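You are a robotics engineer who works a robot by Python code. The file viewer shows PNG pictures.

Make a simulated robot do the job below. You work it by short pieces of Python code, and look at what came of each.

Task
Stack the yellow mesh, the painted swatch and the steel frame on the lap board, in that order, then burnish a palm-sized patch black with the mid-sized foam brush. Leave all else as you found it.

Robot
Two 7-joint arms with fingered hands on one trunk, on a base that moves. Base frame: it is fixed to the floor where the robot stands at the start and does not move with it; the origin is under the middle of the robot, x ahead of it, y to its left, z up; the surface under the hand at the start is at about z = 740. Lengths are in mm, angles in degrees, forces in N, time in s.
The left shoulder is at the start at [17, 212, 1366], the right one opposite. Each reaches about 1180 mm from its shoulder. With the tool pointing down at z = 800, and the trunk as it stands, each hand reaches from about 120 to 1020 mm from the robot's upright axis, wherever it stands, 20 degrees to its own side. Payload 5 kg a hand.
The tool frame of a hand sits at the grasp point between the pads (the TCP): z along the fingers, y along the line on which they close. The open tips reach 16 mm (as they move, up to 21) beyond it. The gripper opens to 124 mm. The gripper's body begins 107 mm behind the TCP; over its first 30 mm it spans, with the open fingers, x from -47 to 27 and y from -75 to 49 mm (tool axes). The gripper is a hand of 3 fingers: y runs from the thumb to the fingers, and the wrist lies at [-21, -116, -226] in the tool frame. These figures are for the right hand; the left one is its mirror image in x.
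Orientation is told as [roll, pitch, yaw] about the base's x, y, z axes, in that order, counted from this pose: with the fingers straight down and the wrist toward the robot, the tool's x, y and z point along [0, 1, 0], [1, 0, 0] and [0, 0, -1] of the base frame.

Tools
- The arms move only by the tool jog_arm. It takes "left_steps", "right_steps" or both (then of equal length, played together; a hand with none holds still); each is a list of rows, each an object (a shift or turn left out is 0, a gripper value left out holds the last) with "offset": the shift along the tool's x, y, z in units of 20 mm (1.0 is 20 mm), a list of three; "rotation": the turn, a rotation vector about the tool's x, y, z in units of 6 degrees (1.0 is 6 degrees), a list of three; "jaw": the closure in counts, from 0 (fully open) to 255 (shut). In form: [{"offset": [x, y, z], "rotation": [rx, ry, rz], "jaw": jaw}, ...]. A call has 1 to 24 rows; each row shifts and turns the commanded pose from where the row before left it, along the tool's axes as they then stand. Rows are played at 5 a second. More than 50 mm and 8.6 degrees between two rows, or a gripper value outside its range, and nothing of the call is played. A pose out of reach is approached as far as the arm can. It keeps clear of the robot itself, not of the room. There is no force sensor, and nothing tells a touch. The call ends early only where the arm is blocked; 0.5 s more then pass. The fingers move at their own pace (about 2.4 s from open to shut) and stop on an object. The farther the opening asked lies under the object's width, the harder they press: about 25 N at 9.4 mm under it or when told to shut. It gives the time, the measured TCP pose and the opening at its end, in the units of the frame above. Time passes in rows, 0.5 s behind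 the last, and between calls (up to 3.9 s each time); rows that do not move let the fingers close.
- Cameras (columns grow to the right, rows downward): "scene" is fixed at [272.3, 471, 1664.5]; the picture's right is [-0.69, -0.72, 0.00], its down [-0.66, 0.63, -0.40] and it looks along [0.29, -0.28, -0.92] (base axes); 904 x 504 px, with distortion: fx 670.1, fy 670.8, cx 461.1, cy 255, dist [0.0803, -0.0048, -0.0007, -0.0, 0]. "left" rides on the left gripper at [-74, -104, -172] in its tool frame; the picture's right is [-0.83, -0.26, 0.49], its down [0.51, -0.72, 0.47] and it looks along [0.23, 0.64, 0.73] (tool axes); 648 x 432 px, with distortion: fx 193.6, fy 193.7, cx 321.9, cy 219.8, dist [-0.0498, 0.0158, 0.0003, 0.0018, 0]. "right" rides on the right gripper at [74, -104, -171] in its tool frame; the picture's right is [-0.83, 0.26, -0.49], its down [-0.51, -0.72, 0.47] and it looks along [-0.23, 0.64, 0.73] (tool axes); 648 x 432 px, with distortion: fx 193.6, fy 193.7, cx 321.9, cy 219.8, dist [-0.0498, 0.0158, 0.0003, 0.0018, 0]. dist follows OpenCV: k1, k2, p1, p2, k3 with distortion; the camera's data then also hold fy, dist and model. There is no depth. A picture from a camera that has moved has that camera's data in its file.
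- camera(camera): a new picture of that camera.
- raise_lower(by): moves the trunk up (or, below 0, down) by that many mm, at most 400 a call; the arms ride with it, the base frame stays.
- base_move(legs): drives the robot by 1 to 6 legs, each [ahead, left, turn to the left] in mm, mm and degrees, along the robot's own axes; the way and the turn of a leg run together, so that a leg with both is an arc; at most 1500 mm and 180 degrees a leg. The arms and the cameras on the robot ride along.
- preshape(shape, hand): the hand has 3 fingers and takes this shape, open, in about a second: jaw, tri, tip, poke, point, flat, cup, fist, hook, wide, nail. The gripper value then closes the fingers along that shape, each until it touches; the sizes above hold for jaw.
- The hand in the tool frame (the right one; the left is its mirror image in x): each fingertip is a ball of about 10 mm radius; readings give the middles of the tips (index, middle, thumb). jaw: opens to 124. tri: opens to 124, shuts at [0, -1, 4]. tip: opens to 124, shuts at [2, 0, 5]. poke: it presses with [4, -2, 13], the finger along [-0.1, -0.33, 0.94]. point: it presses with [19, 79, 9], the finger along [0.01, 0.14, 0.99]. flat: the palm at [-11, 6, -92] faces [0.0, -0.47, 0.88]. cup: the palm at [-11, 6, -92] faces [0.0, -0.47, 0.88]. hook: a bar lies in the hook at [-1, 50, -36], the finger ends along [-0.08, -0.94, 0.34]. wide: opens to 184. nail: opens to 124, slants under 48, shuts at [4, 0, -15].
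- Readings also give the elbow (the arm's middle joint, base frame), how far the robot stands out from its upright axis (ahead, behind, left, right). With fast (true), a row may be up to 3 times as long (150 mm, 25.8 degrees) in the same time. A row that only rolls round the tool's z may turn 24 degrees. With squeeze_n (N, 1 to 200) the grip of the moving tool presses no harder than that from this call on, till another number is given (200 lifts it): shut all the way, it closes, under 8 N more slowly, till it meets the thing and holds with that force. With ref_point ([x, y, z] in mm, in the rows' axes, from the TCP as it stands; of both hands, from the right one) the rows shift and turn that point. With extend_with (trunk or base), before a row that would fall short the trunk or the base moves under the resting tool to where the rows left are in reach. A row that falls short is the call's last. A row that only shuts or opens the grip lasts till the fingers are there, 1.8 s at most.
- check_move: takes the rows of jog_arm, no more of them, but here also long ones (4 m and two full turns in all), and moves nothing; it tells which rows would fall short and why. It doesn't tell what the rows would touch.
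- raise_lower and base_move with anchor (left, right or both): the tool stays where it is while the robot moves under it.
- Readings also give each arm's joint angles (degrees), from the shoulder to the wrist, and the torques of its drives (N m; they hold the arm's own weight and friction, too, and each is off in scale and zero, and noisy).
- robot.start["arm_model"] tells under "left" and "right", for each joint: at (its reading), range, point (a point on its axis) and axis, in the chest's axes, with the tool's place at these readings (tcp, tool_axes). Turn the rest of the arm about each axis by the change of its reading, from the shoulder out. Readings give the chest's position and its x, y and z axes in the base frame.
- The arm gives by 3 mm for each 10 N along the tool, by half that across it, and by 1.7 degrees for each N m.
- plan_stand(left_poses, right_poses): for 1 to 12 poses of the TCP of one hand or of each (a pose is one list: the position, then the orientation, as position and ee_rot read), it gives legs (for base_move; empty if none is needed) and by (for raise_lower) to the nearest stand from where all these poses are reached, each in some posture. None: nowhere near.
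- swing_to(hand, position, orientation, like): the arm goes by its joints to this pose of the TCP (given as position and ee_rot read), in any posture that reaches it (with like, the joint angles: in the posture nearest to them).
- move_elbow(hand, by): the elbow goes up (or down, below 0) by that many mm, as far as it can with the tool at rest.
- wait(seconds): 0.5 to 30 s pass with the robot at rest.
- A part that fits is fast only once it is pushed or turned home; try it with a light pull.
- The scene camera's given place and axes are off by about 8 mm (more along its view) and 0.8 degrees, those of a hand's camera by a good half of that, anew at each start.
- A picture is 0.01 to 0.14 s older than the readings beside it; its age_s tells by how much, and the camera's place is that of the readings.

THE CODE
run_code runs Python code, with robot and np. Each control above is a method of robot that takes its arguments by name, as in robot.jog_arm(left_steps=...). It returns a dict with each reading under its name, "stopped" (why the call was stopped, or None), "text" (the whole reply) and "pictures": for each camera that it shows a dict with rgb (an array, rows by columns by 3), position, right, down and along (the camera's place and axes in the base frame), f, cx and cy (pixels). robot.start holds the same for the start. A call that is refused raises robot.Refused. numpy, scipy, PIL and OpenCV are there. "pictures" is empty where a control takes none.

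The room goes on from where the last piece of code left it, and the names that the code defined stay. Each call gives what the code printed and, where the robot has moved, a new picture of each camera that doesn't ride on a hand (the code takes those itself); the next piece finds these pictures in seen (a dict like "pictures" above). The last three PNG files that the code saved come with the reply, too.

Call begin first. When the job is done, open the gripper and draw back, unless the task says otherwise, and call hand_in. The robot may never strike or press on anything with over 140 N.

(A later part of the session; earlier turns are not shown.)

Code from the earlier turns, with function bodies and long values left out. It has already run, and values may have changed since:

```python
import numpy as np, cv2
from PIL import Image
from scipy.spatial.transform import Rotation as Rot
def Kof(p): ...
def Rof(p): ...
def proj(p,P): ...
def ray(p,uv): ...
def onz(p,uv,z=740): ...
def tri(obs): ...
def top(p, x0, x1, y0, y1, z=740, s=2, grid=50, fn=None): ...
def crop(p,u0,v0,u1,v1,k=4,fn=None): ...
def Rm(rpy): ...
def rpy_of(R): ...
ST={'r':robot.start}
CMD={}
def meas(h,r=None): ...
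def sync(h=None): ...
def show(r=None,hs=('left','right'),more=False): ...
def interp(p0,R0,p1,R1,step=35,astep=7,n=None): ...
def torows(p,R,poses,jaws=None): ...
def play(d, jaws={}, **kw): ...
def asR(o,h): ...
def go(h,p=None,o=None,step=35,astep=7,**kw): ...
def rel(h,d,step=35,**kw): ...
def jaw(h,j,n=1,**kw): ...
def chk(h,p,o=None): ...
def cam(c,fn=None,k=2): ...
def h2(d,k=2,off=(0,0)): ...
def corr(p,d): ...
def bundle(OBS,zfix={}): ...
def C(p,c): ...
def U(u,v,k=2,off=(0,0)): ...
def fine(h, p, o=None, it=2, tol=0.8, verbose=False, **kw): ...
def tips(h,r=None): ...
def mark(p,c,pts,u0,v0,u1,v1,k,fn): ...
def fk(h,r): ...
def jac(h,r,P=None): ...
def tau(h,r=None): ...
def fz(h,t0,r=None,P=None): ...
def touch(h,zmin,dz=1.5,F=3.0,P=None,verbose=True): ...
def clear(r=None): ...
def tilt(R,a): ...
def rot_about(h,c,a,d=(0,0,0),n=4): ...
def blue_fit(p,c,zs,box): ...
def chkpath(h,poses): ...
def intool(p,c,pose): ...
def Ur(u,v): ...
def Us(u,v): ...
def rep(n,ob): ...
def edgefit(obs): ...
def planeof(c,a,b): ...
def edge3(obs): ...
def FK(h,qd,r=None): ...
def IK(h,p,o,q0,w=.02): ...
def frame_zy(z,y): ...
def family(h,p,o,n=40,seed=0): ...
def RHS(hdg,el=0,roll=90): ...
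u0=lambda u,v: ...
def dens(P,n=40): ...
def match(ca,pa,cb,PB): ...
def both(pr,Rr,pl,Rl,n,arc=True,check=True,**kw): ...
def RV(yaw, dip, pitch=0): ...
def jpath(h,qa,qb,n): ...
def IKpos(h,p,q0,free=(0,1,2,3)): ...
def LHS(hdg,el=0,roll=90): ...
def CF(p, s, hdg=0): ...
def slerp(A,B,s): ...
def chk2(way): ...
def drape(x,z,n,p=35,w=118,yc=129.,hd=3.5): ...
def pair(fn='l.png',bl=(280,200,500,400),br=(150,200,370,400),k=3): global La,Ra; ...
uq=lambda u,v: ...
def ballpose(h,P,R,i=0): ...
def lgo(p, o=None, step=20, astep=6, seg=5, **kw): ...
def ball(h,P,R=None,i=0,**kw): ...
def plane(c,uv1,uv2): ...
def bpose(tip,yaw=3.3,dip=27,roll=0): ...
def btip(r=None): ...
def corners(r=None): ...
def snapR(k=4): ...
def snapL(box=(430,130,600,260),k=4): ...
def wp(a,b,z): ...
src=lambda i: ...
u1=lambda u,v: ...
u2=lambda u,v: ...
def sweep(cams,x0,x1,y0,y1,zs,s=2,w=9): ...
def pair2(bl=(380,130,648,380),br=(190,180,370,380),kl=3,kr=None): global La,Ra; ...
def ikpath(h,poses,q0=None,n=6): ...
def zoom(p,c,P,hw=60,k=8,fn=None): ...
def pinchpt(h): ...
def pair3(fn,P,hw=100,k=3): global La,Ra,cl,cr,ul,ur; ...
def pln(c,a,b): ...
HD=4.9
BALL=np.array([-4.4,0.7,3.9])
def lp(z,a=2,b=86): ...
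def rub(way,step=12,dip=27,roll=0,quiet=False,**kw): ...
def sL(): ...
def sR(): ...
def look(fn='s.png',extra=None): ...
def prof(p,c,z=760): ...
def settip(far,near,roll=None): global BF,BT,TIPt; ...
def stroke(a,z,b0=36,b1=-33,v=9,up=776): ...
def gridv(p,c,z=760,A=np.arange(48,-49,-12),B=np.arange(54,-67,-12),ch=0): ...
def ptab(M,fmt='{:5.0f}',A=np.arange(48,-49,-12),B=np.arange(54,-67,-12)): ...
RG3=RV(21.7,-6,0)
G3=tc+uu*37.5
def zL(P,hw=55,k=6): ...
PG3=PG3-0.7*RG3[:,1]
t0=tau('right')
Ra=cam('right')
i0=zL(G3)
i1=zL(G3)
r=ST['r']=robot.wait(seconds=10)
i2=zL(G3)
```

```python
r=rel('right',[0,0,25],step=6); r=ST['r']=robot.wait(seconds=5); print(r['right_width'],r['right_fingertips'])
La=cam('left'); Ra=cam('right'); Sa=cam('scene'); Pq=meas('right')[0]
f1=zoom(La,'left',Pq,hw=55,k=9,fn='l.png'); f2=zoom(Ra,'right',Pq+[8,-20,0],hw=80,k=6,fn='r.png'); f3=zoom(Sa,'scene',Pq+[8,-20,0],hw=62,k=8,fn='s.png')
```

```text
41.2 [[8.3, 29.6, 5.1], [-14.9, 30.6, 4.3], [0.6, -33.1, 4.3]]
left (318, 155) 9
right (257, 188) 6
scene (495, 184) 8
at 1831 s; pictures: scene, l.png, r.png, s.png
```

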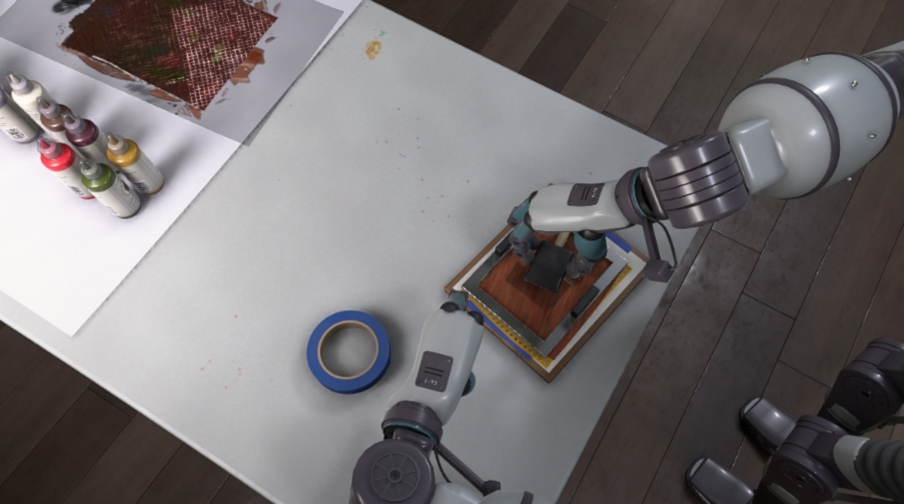

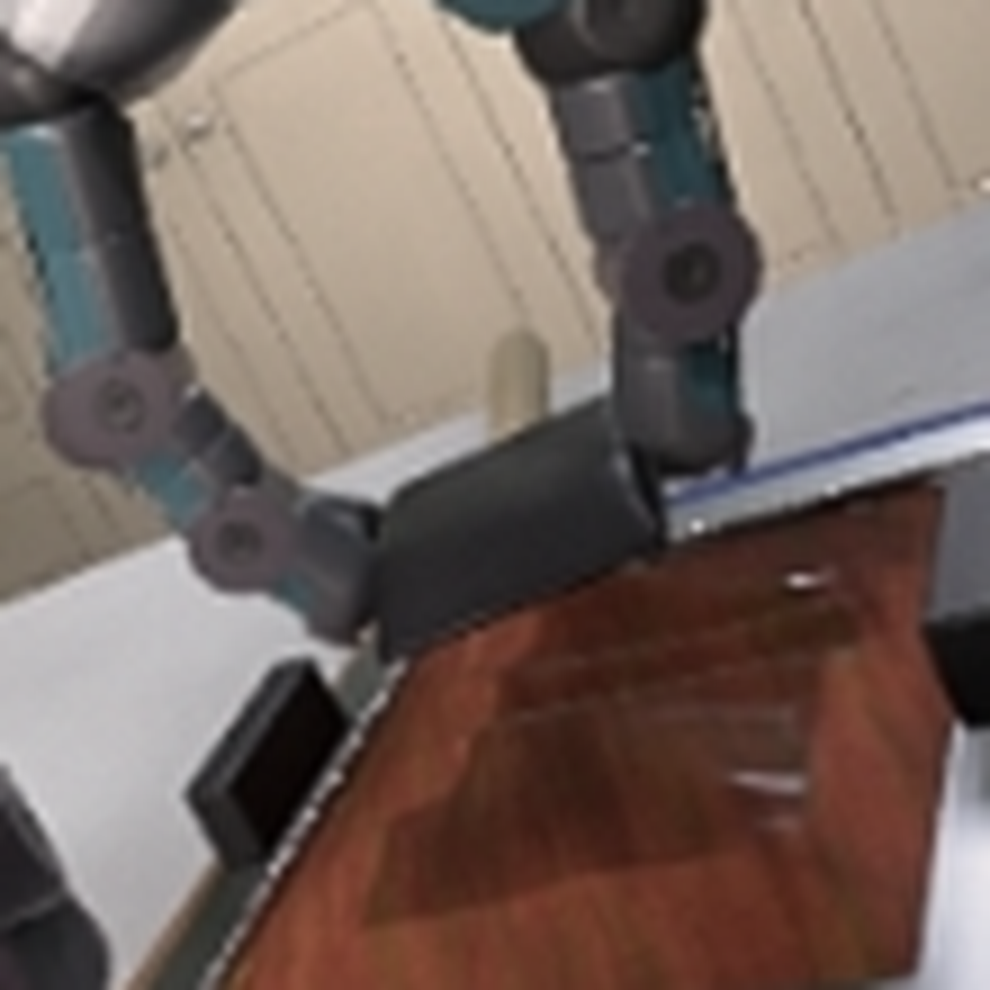

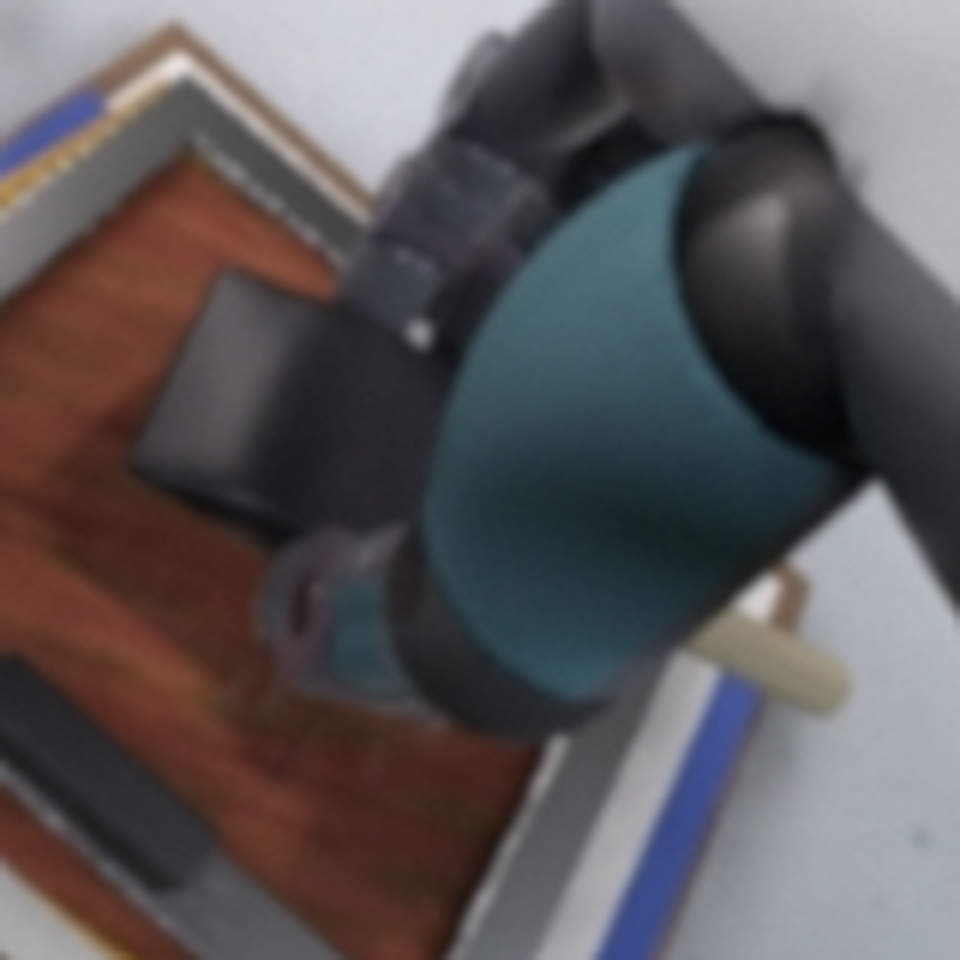

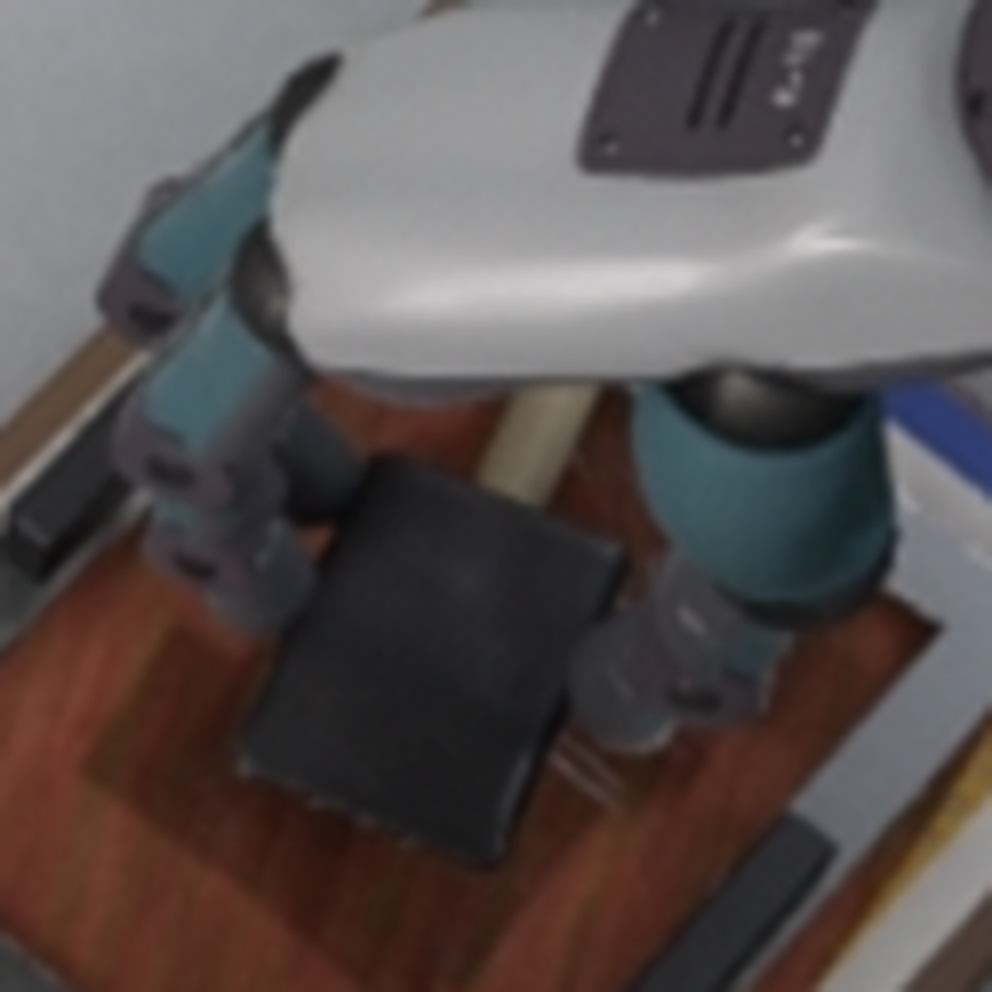

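```python
cl,cr,cs=C(La,'left'),C(Ra,'right'),C(Sa,'scene'); p,R=meas('right'); Qt={}
for nm,a,b,c_ in [('tipF',(383,660),(224,270),(238,767)),('tipN',(668,545),(130,465),(497,866)),('end',(521,340),(838,692),None),('backF',(388,497),None,(378,460)),('backN',(612,398),None,(626,550))]:
    obs=[(cl,f1(*a))]+([(cr,f2(*b))] if b else [])+([(cs,f3(*c_))] if c_ else [])
    X_=tri(obs); Qt[nm]=R.T@(X_[0]-p); print(nm,Qt[nm].round(1),X_[1])
Ra_ref=Ra
```

```text
tipF [40.  21.8  8.2] [array([0.6, 0.6]), array([ 0.6, -1.5]), array([ 0.9, -0. ])]
tipN [ 40.2 -24.2   7.3] [array([-0.2,  0.2]), array([ 0.7, -0.4]), array([0.5, 0.6])]
end [-106.    -5.8   -8.9] [array([0.6, 0. ]), array([ 0.4, -0.9])]
backF [-17.6  21.6  -5.6] [array([-0.2,  0.1]), array([0.2, 0. ])]
backN [-19.5 -22.6  -5.2] [array([ 0., -0.]), array([-0., -0.])]
at 1831 s; pictures: none, as the robot has not moved
```

```python
BT={'tip far':Qt['tipF'].copy(),'tip near':Qt['tipN'].copy()}; TIPt=(BT['tip far']+BT['tip near'])/2
bx=np.array([0.994,0.0,0.112]); bx/=np.linalg.norm(bx); by=np.array([0,1,0.02]); by-=bx*(bx@by); by/=np.linalg.norm(by); BF=np.c_[bx,by,np.cross(bx,by)]
DIP=36
def rub(way,step=12,dip=None,roll=0,quiet=False,**kw):
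    P=[];cur=CMD['right']
    for w in way:
        st=w[3] if len(w)>3 else step
        p,R=bpose(wp(*w[:3]),HD,DIP if dip is None else dip,roll); s=interp(*cur,p,R,st,4); P+=s; cur=s[-1]
    for i in range(0,len(P),24):
        r=play({'right':P[i:i+24]},**kw)
        if r['stopped'] or not 38<r['right_width']<47: print('CHECK',r['right_width']); raise RuntimeError('grip/stop')
    if not quiet: print(r['clock'],len(P),'rows tip',btip().round(1),r['right_width'],r['right_fingertips'],'L',r['left_position'])
    return r
def park(): return rub([(0,-125,805,20)],quiet=True)
t=chkpath('right',[bpose(wp(0,-40,815),HD,20),bpose(wp(0,-125,805),HD,DIP)]); print(t[:100])
rub([(0,-40,815,15)],dip=20); park(); show(more=True)
Sa=cam('scene'); top(C(Sa,'scene'),330,590,-30,290,z=761,s=4,grid=20,fn='s.png');
```

```text
every row is in reach
right fingertips at the last pose, as now bent (base frame): [[499.0, -21.0, 8
1833.2 7 rows tip [458.6  87.2 815.1] 40.9 [[8.3, 29.6, 5.1], [-14.9, 30.6, 4.3], [0.6, -33.1, 4.3]] L [463.5, 272.5, 826.2]
left [463.5, 272.4, 826.2] [-5.3, -35.0, -54.9] w 0.1 poke err [-1.5 -2.6  1.2]
   q [6.8, 34.3, 17.1, 85.5, 105.8, -76.6, -80.4] tau [11.62, 26.27, 8.47, 11.47, 1.67, -0.04, 0.13] elb [-47.7, 333.3, 966.2] tips [[-5.2, 0.7, 4.3], [12.9, -4.0, -57.2], [-7.7, -4.6, -50.3]]
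right [468.7, -28.8, 832.2] [-29.4, -0.9, 5.6] w 40.9 jaw err [-0.7 -0.7  0.7]
   q [55.1, 6.5, -82.1, 98.6, -2.3, -111.1, 58.4] tau [38.32, -15.92, 10.91, 9.98, -1.77, -0.53, -0.42] elb [281.0, -385.5, 1010.2] tips [[8.3, 29.6, 5.1], [-15.0, 30.0, 4.3], [0.6, -33.1, 4.3]]
at 1835 s; pictures: scene, s.png
```

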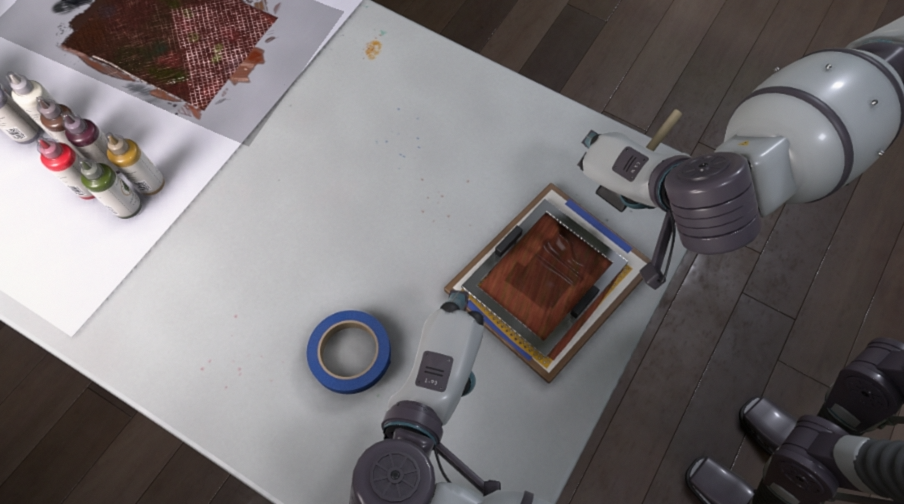

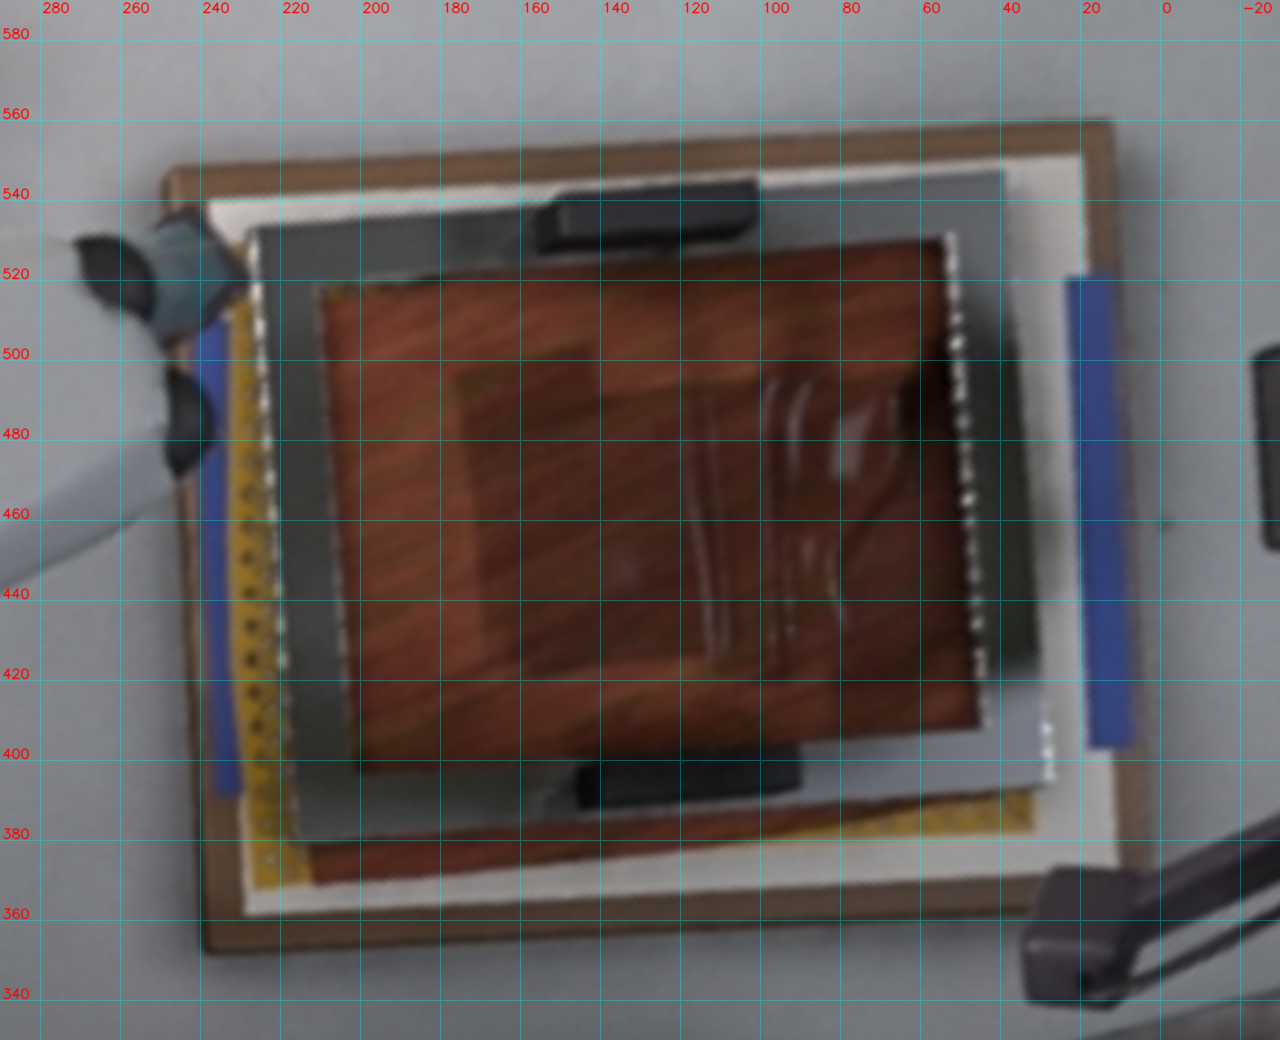

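```python
go('right',(510,-100,815),RV(5,8,0),step=14,astep=4); show(hs=('right',))
lgo((500,270,870),[0,-5,-10],step=15,astep=5,seg=4); clear()
ST['r']=robot.preshape(shape='wide',hand='left'); ST['r']=robot.wait(seconds=1); sync('left'); r=jaw('left',15,2); print(r['left_fingertips'],r['left_width'])
lgo((462,128.5,830),[0,0,4.3],step=15,astep=5); fine('left',(462,128.5,795),[0,0,4.3],step=8); show(more=True); clear()
La=cam('left','l.png'); Ra=cam('right','r.png')
```

```text
right [509.3, -100.6, 814.2] [-7.6, 0.2, 5.0] w 40.9 jaw err [-0.7 -0.6 -0.8]
left elbow [-60.  340.8 973. ]  right elbow [ 246.1 -514.7 1005.6] 
[[-8.2, 95.7, -12.6], [15.6, 96.5, -12.8], [0.2, -96.4, -14.9]] 173.6
left [461.5, 128.6, 795.1] [0.2, 0.0, 4.5] w 173.0 wide err [-0.5  0.1  0.1]
   q [3.6, 20.5, -2.1, 120.1, 10.3, -73.5, 17.0] tau [10.6, 11.25, 4.29, 13.91, -0.41, 1.2, 0.08] elb [-79.8, 223.0, 910.8] tips [[-8.2, 95.7, -12.6], [15.6, 96.5, -12.8], [0.8, -97.4, -15.4]]
right [509.2, -100.5, 813.9] [-7.7, 0.0, 4.8] w 40.8 jaw err [-0.8 -0.5 -1.1]
   q [50.2, 22.0, -71.1, 107.1, 6.5, -89.3, 63.2] tau [38.19, -5.53, 12.09, 11.32, -1.81, 0.26, -0.3] elb [246.1, -514.7, 1005.6] tips [[9.4, 29.6, 5.3], [-17.0, 29.6, 4.9], [0.6, -33.1, 4.3]]
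left elbow [-79.8 223.  910.8]  right elbow [ 246.1 -514.7 1005.6]
at 1848 s; pictures: scene, l.png, r.png
```

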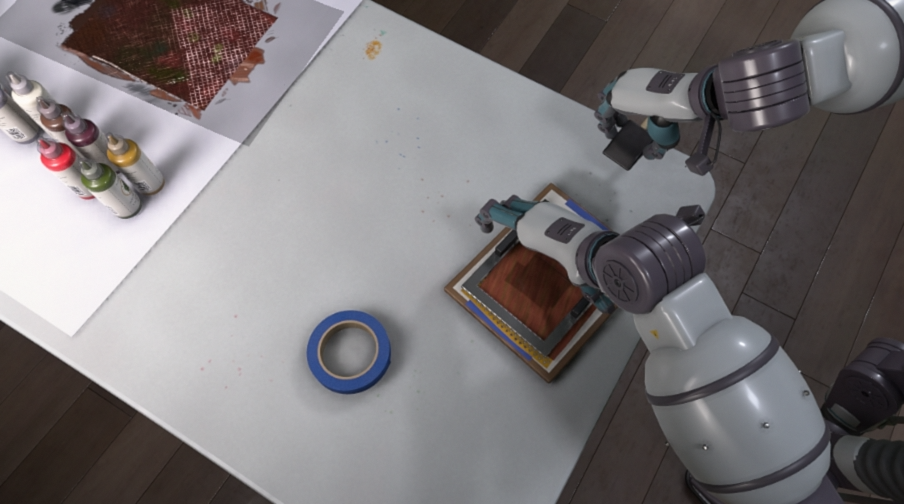

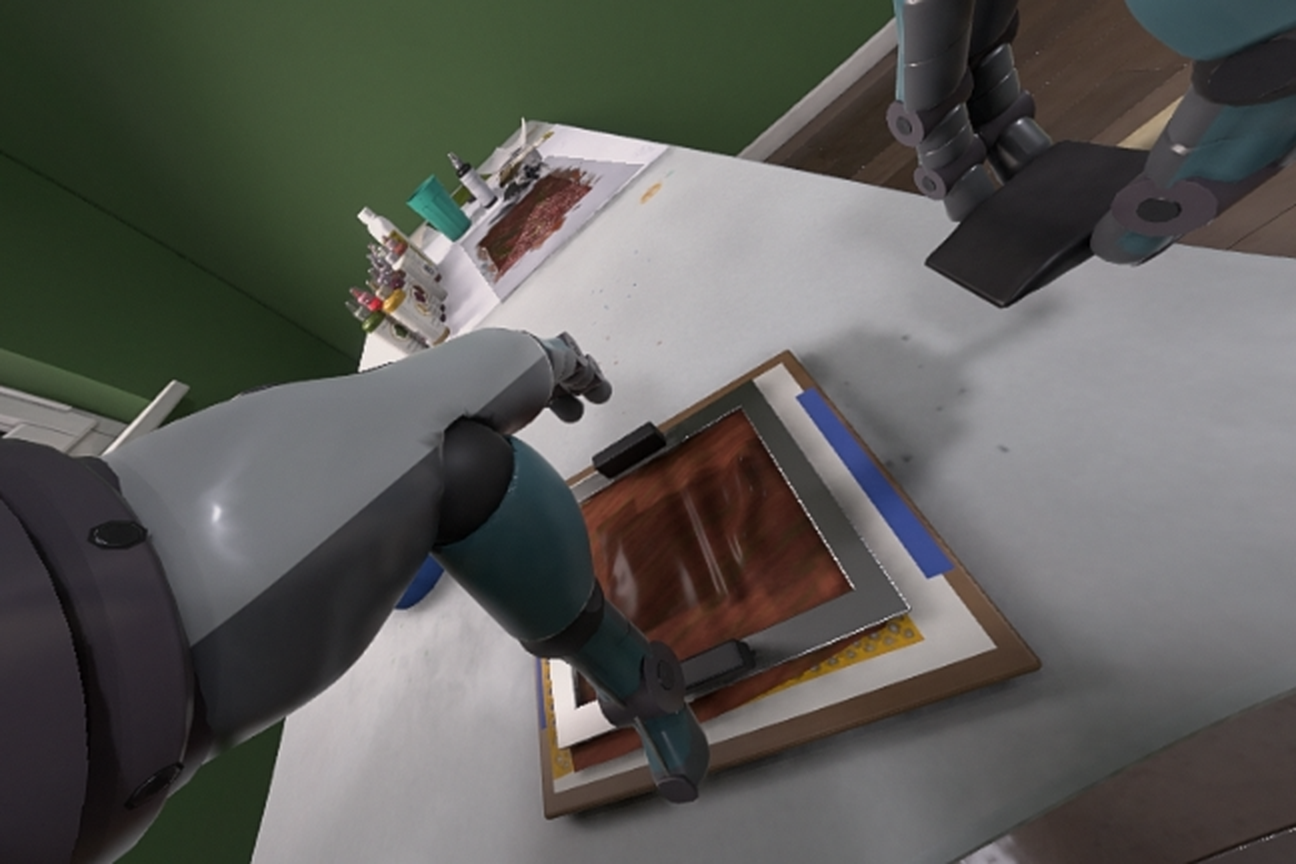

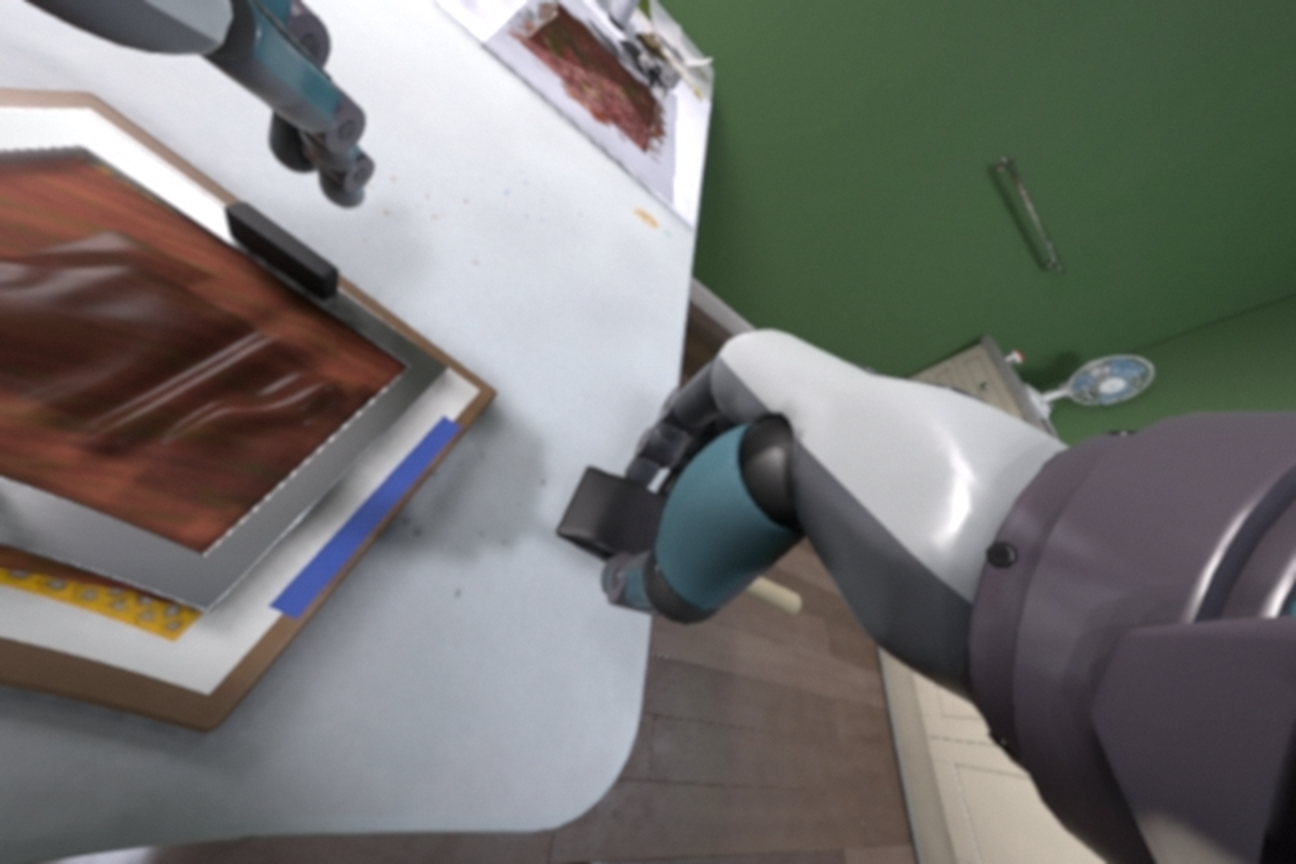

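```python
go('left',(462,128.5,769),[0,0,4.3],step=5); ST['r']=robot.wait(seconds=.5); show(hs=('left',))
r=jaw('left',38,2,squeeze_n=16); print(r['left_width'])
r=jaw('left',80,3); print(r['left_width'],r['left_fingertips'],r['right_width'])
La0=cam('left')
rel('left',[0,0,11],step=3); La1=cam('left')
go('left',(453.3,129,780),[0,0,4.8],step=3); ST['r']=robot.wait(seconds=.5); show()
La=cam('left'); Ra=cam('right','r.png')
Image.fromarray(np.hstack([np.array(crop(p,240,150,520,410,2)) for p in (La0,La1,La)])).save('l.png')
```

```text
left [461.6, 128.4, 769.5] [0.2, 0.0, 4.5] w 173.0 wide err [-0.4 -0.1  0.5]
156.9
149.4 [[-9.3, 83.4, -4.3], [16.4, 82.7, -3.5], [-0.5, -83.8, -5.0]] 40.8
left [453.0, 130.3, 780.4] [0.2, -0.1, 5.1] w 148.8 wide err [-0.3  1.3  0.4]
right [510.2, -99.7, 814.4] [-7.7, 0.0, 4.8] w 40.8 jaw err [ 0.2  0.3 -0.6]
at 1856 s; pictures: scene, r.png, l.png
```

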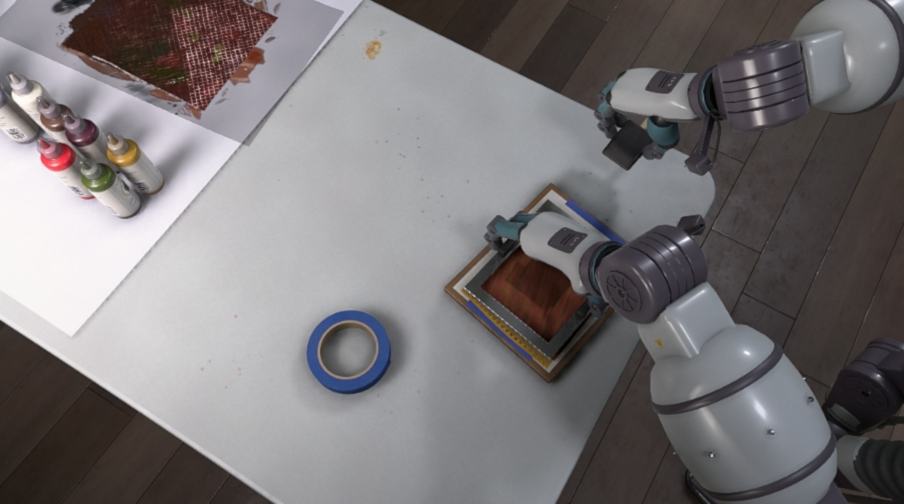

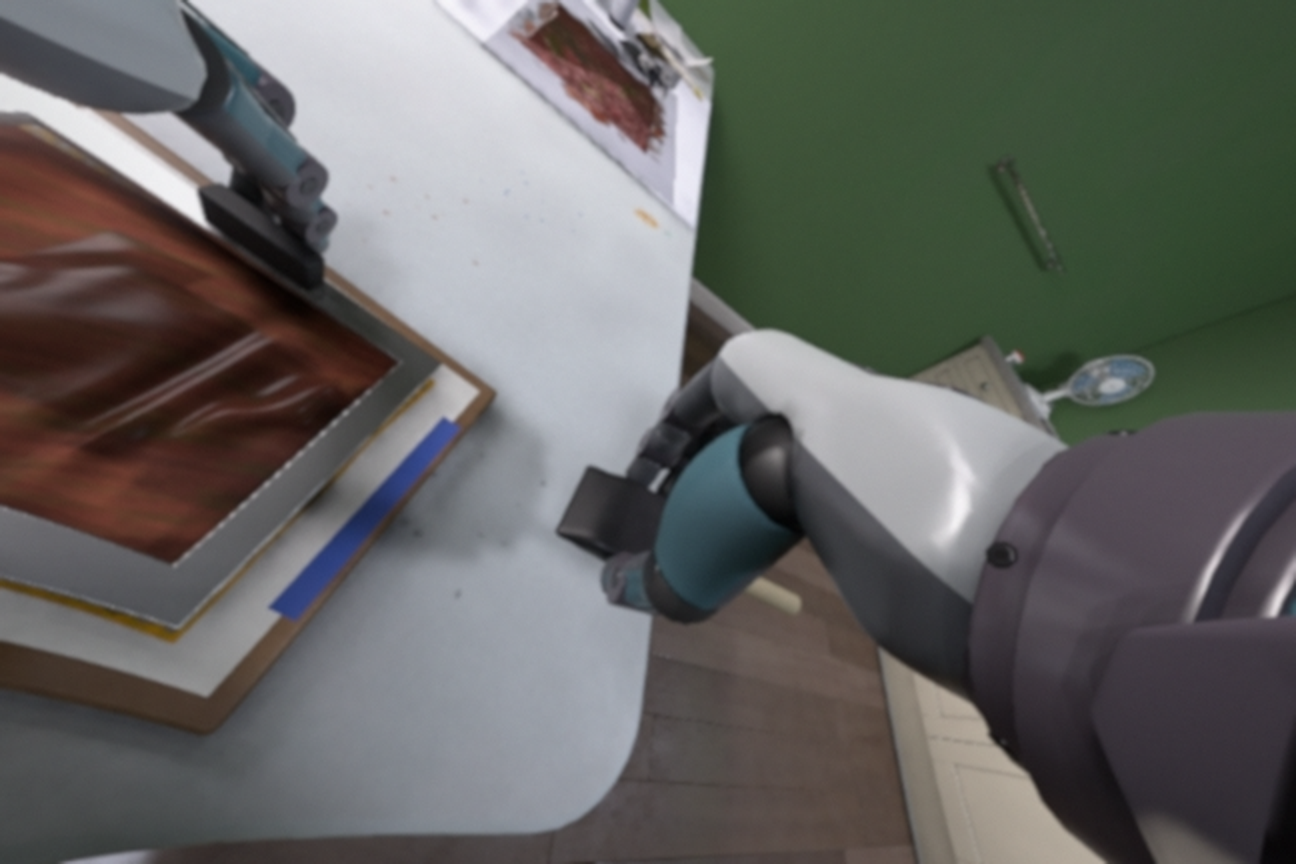

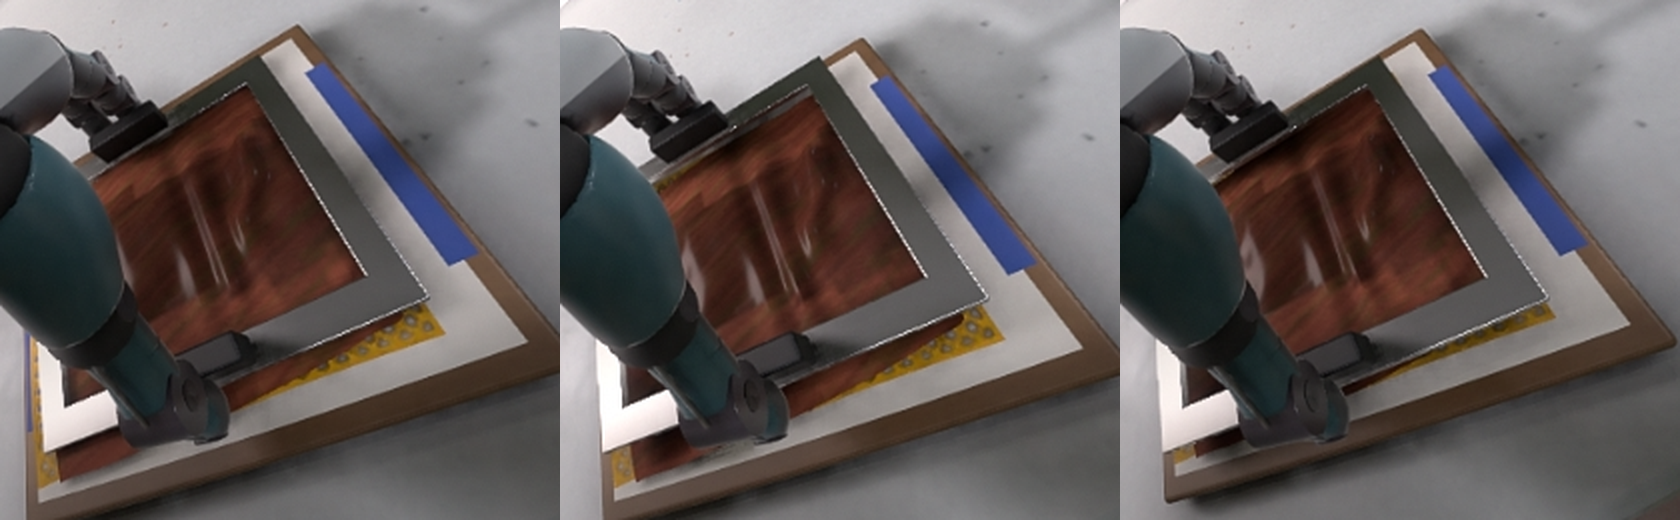

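```python
touch('left',763,dz=1.3,F=6); 
rel('left',[0,0,1.5],step=2)
jaw('left',15,3); rel('left',[0,0,55],step=8)
lgo((540,330,870),[0,-10,-25]); clear(); show()
Sa=cam('scene'); top(C(Sa,'scene'),330,590,-30,290,z=761,s=4,grid=20,fn='s.png');
```

```text
z 776.1 [453.7, 128.0, 776.8] F -0.3
 z 774.8 [452.6, 128.8, 775.7] F -0.3
 z 773.5 [451.9, 130.2, 773.7] F -0.3
 z 772.2 [453.0, 128.9, 772.4] F -0.4
 z 770.9 [452.0, 129.4, 770.3] F 0.1
 z 769.6 [453.5, 128.1, 769.6] F 0.4
 z 768.3 [453.7, 128.2, 769.4] F 0.9
 z 767.0 [453.9, 128.6, 770.3] F 3.7
 z 765.7 [453.9, 128.7, 770.1] F 5.9
 z 764.4 [454.0, 128.7, 769.8] F 8.3
left elbow [ -31.9  395.9 1020.5]  right elbow [ 245.3 -515.7 1004.9] 
left [538.3, 332.8, 871.2] [-0.1, -10.1, -24.7] w 173.6 wide err [-1.7  2.8  1.2]
right [510.1, -101.5, 813.6] [-7.7, 0.0, 4.8] w 40.6 jaw err [ 0.1 -1.5 -1.4]
at 1869 s; pictures: scene, s.png
```

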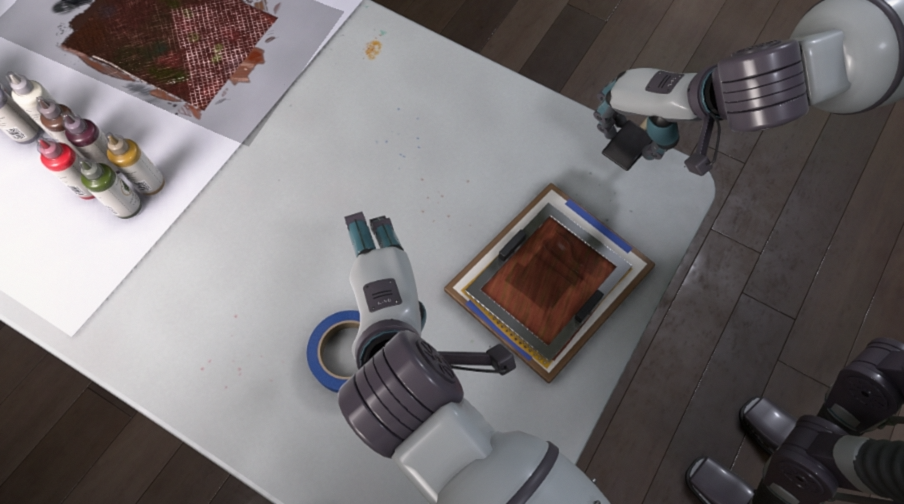

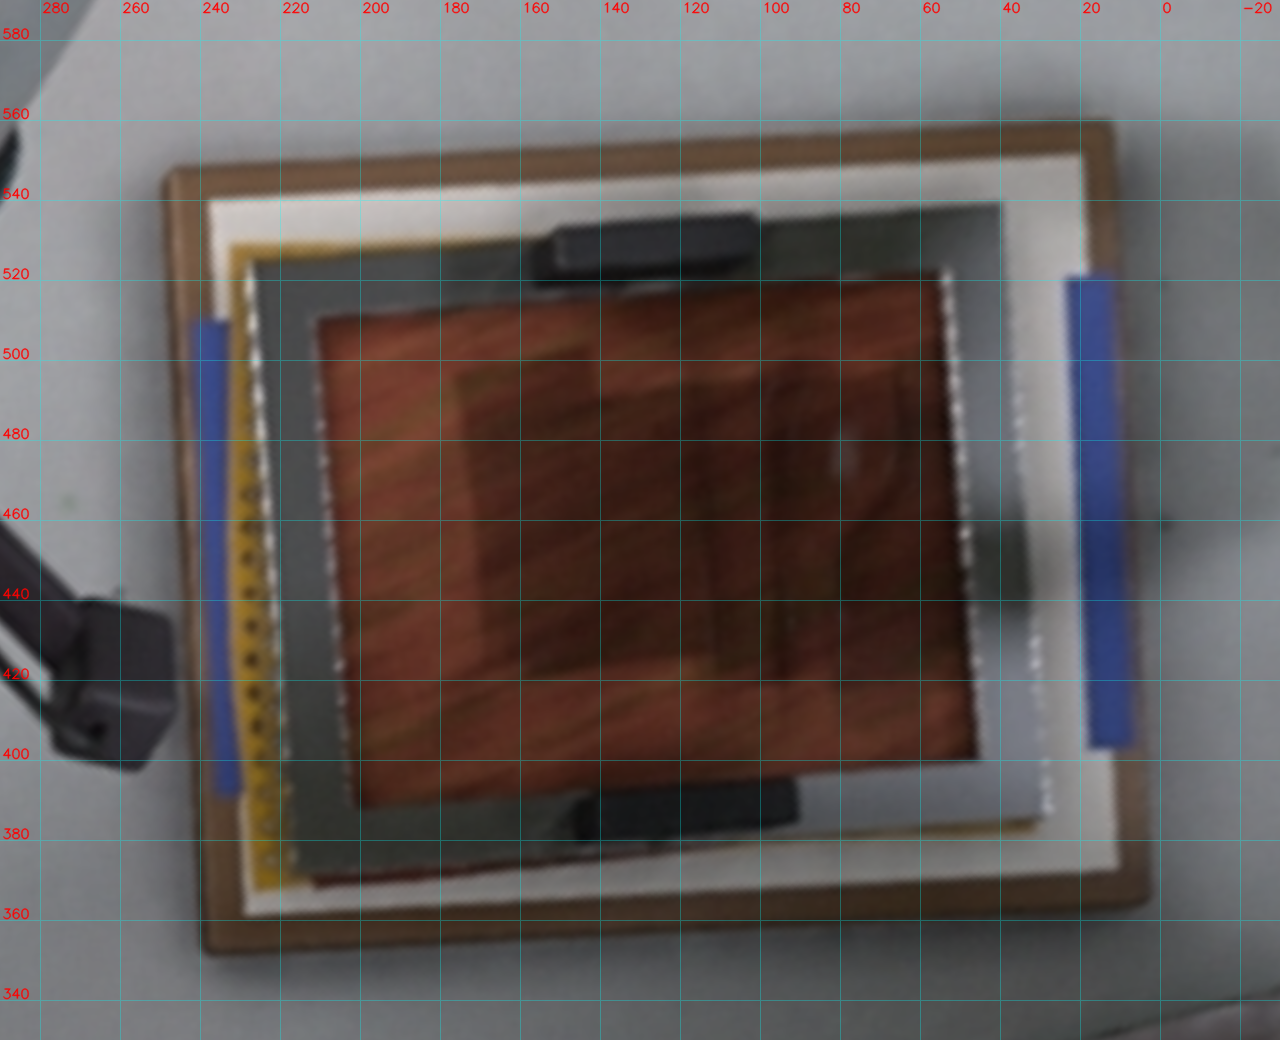

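```python
S_stack2=Sa; HD=4.5; WCx=np.array([455.3,127.7,0]); ex=np.array([np.cos(np.radians(HD)),np.sin(np.radians(HD)),0]); ey=np.array([-ex[1],ex[0],0])
ST['r']=robot.preshape(shape='poke',hand='left'); ST['r']=robot.wait(seconds=1); sync('left')
for yaw in (-55,-70,-85):
  for pit,rol in ((-30,-5),(-40,-5)):
    Rl=Rot.from_euler('z',yaw,degrees=True).as_matrix()@Rm([rol,pit,0])
    pl_=wp(0,86,769)-Rl@BALL
    W=[(*CMD['right'],pl_+[0,0,40],Rl)]+[(*bpose(wp(*w),HD,DIP),pl_,Rl) for w in [(0,-40,790),(11,42,776),(11,40,756),(-16,42,776),(-16,40,756),(-16,-30,756)]]
    t=chk2(W); pr2,Rr2=W[4][:2]
    print(yaw,pit,rol,'camL',(pl_+Rl@[-74,-104,-172]).round(),'wrL',(pl_+Rl@[21,-116,-226]).round(),'camR',(pr2+Rr2@[74,-104,-171]).round(),'wrR',(pr2+Rr2@[-21,-116,-226]).round(),t[:200].split('\n')[0])
```

```text
-55 -30 -5 camL [300. 331. 874.] wrL [363. 415. 907.] camR [321. 276. 913.] wrR [ 312.  220. 1008.] every row is in reach
-55 -40 -5 camL [291. 344. 841.] wrL [351. 432. 868.] camR [321. 276. 913.] wrR [ 312.  220. 1008.] every row is in reach
-70 -30 -5 camL [336. 365. 874.] wrL [418. 430. 907.] camR [321. 276. 913.] wrR [ 312.  220. 1008.] every row is in reach
-70 -40 -5 camL [331. 380. 841.] wrL [411. 450. 868.] camR [321. 276. 913.] wrR [ 312.  220. 1008.] every row is in reach
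-85 -30 -5 camL [379. 389. 874.] wrL [475. 431. 907.] camR [321. 276. 913.] wrR [ 312.  220. 1008.] every row is in reach
-85 -40 -5 camL [378. 405. 841.] wrL [473. 452. 868.] camR [321. 276. 913.] wrR [ 312.  220. 1008.] every row is in reach
at 1872 s; pictures: scene
```

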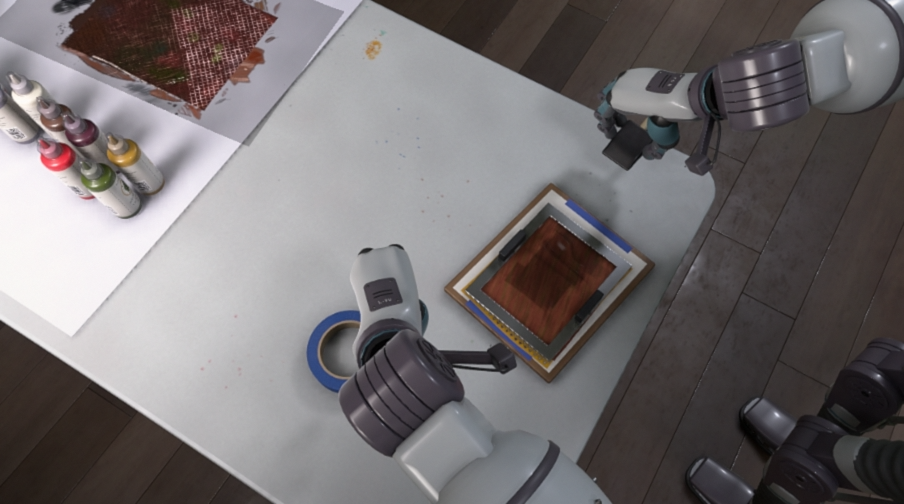

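```python
RL=Rot.from_euler('z',-62,degrees=True).as_matrix()@Rm([-5,-36,0])
r=lgo((470,270,850),RL,step=15,astep=4,seg=3); clear()
r=lgo(lp(795,a=0),RL,step=15,astep=4,seg=3); clear()
fine('left',lp(795,a=0),RL,step=5); ST['r']=robot.wait(seconds=.5); print(tips('left')[0])
go('left',lp(779,a=0,b=87),RL,step=6); print(tips('left')[0])
touch('left',763,dz=1.0,F=7.5); show(more=True); print(tips('left')[0],wp(0,86.5,0))
La=cam('left','l.png'); Ra=cam('right','r.png')
```

```text
left elbow [-23.3 357.1 983.3]  right elbow [ 245.3 -515.7 1004.9] 
left elbow [-45.8 325.2 958.6]  right elbow [ 245.3 -515.7 1004.9] 
[448.23 212.03 795.51]
[447.42 212.24 778.2 ]
 z 778.4 [449.5, 217.1, 775.5] F -0.1
 z 777.4 [451.5, 216.8, 775.3] F -0.1
 z 776.4 [450.3, 216.4, 775.0] F 0.2
 z 775.4 [451.0, 218.1, 774.7] F -0.3
 z 774.4 [451.1, 219.0, 773.6] F -0.1
 z 773.4 [450.8, 218.2, 771.5] F 0.9
 z 772.4 [451.3, 217.1, 772.0] F 1.8
 z 771.4 [451.1, 217.3, 771.7] F 2.4
 z 770.4 [450.3, 217.2, 770.5] F 5.9
 z 769.4 [450.1, 217.6, 770.2] F 7.5
left [450.1, 217.6, 770.2] [-5.0, -35.7, -62.0] w 0.3 poke err [-1.3 -1.4  0.8]
   q [8.1, 32.3, 10.6, 81.7, 106.2, -78.4, -87.8] tau [7.64, 22.39, 6.0, 8.74, 0.05, -0.18, -0.14] elb [-38.2, 315.0, 956.3] tips [[-3.9, 1.9, 4.7], [13.2, -3.9, -55.8], [-9.4, -3.7, -49.3]]
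right [509.8, -101.8, 813.7] [-7.7, 0.0, 4.8] w 40.4 jaw err [-0.2 -1.8 -1.3]
   q [50.2, 22.0, -71.1, 107.0, 6.5, -89.2, 63.2] tau [37.7, -5.94, 11.17, 10.66, -1.68, 0.23, -0.2] elb [243.6, -517.3, 1006.6] tips [[9.5, 29.8, 5.4], [-15.0, 31.1, 5.5], [-0.1, -31.9, 4.1]]
[448.22 211.98 767.78] [448.51 213.93   0.  ]
at 1887 s; pictures: scene, l.png, r.png
```

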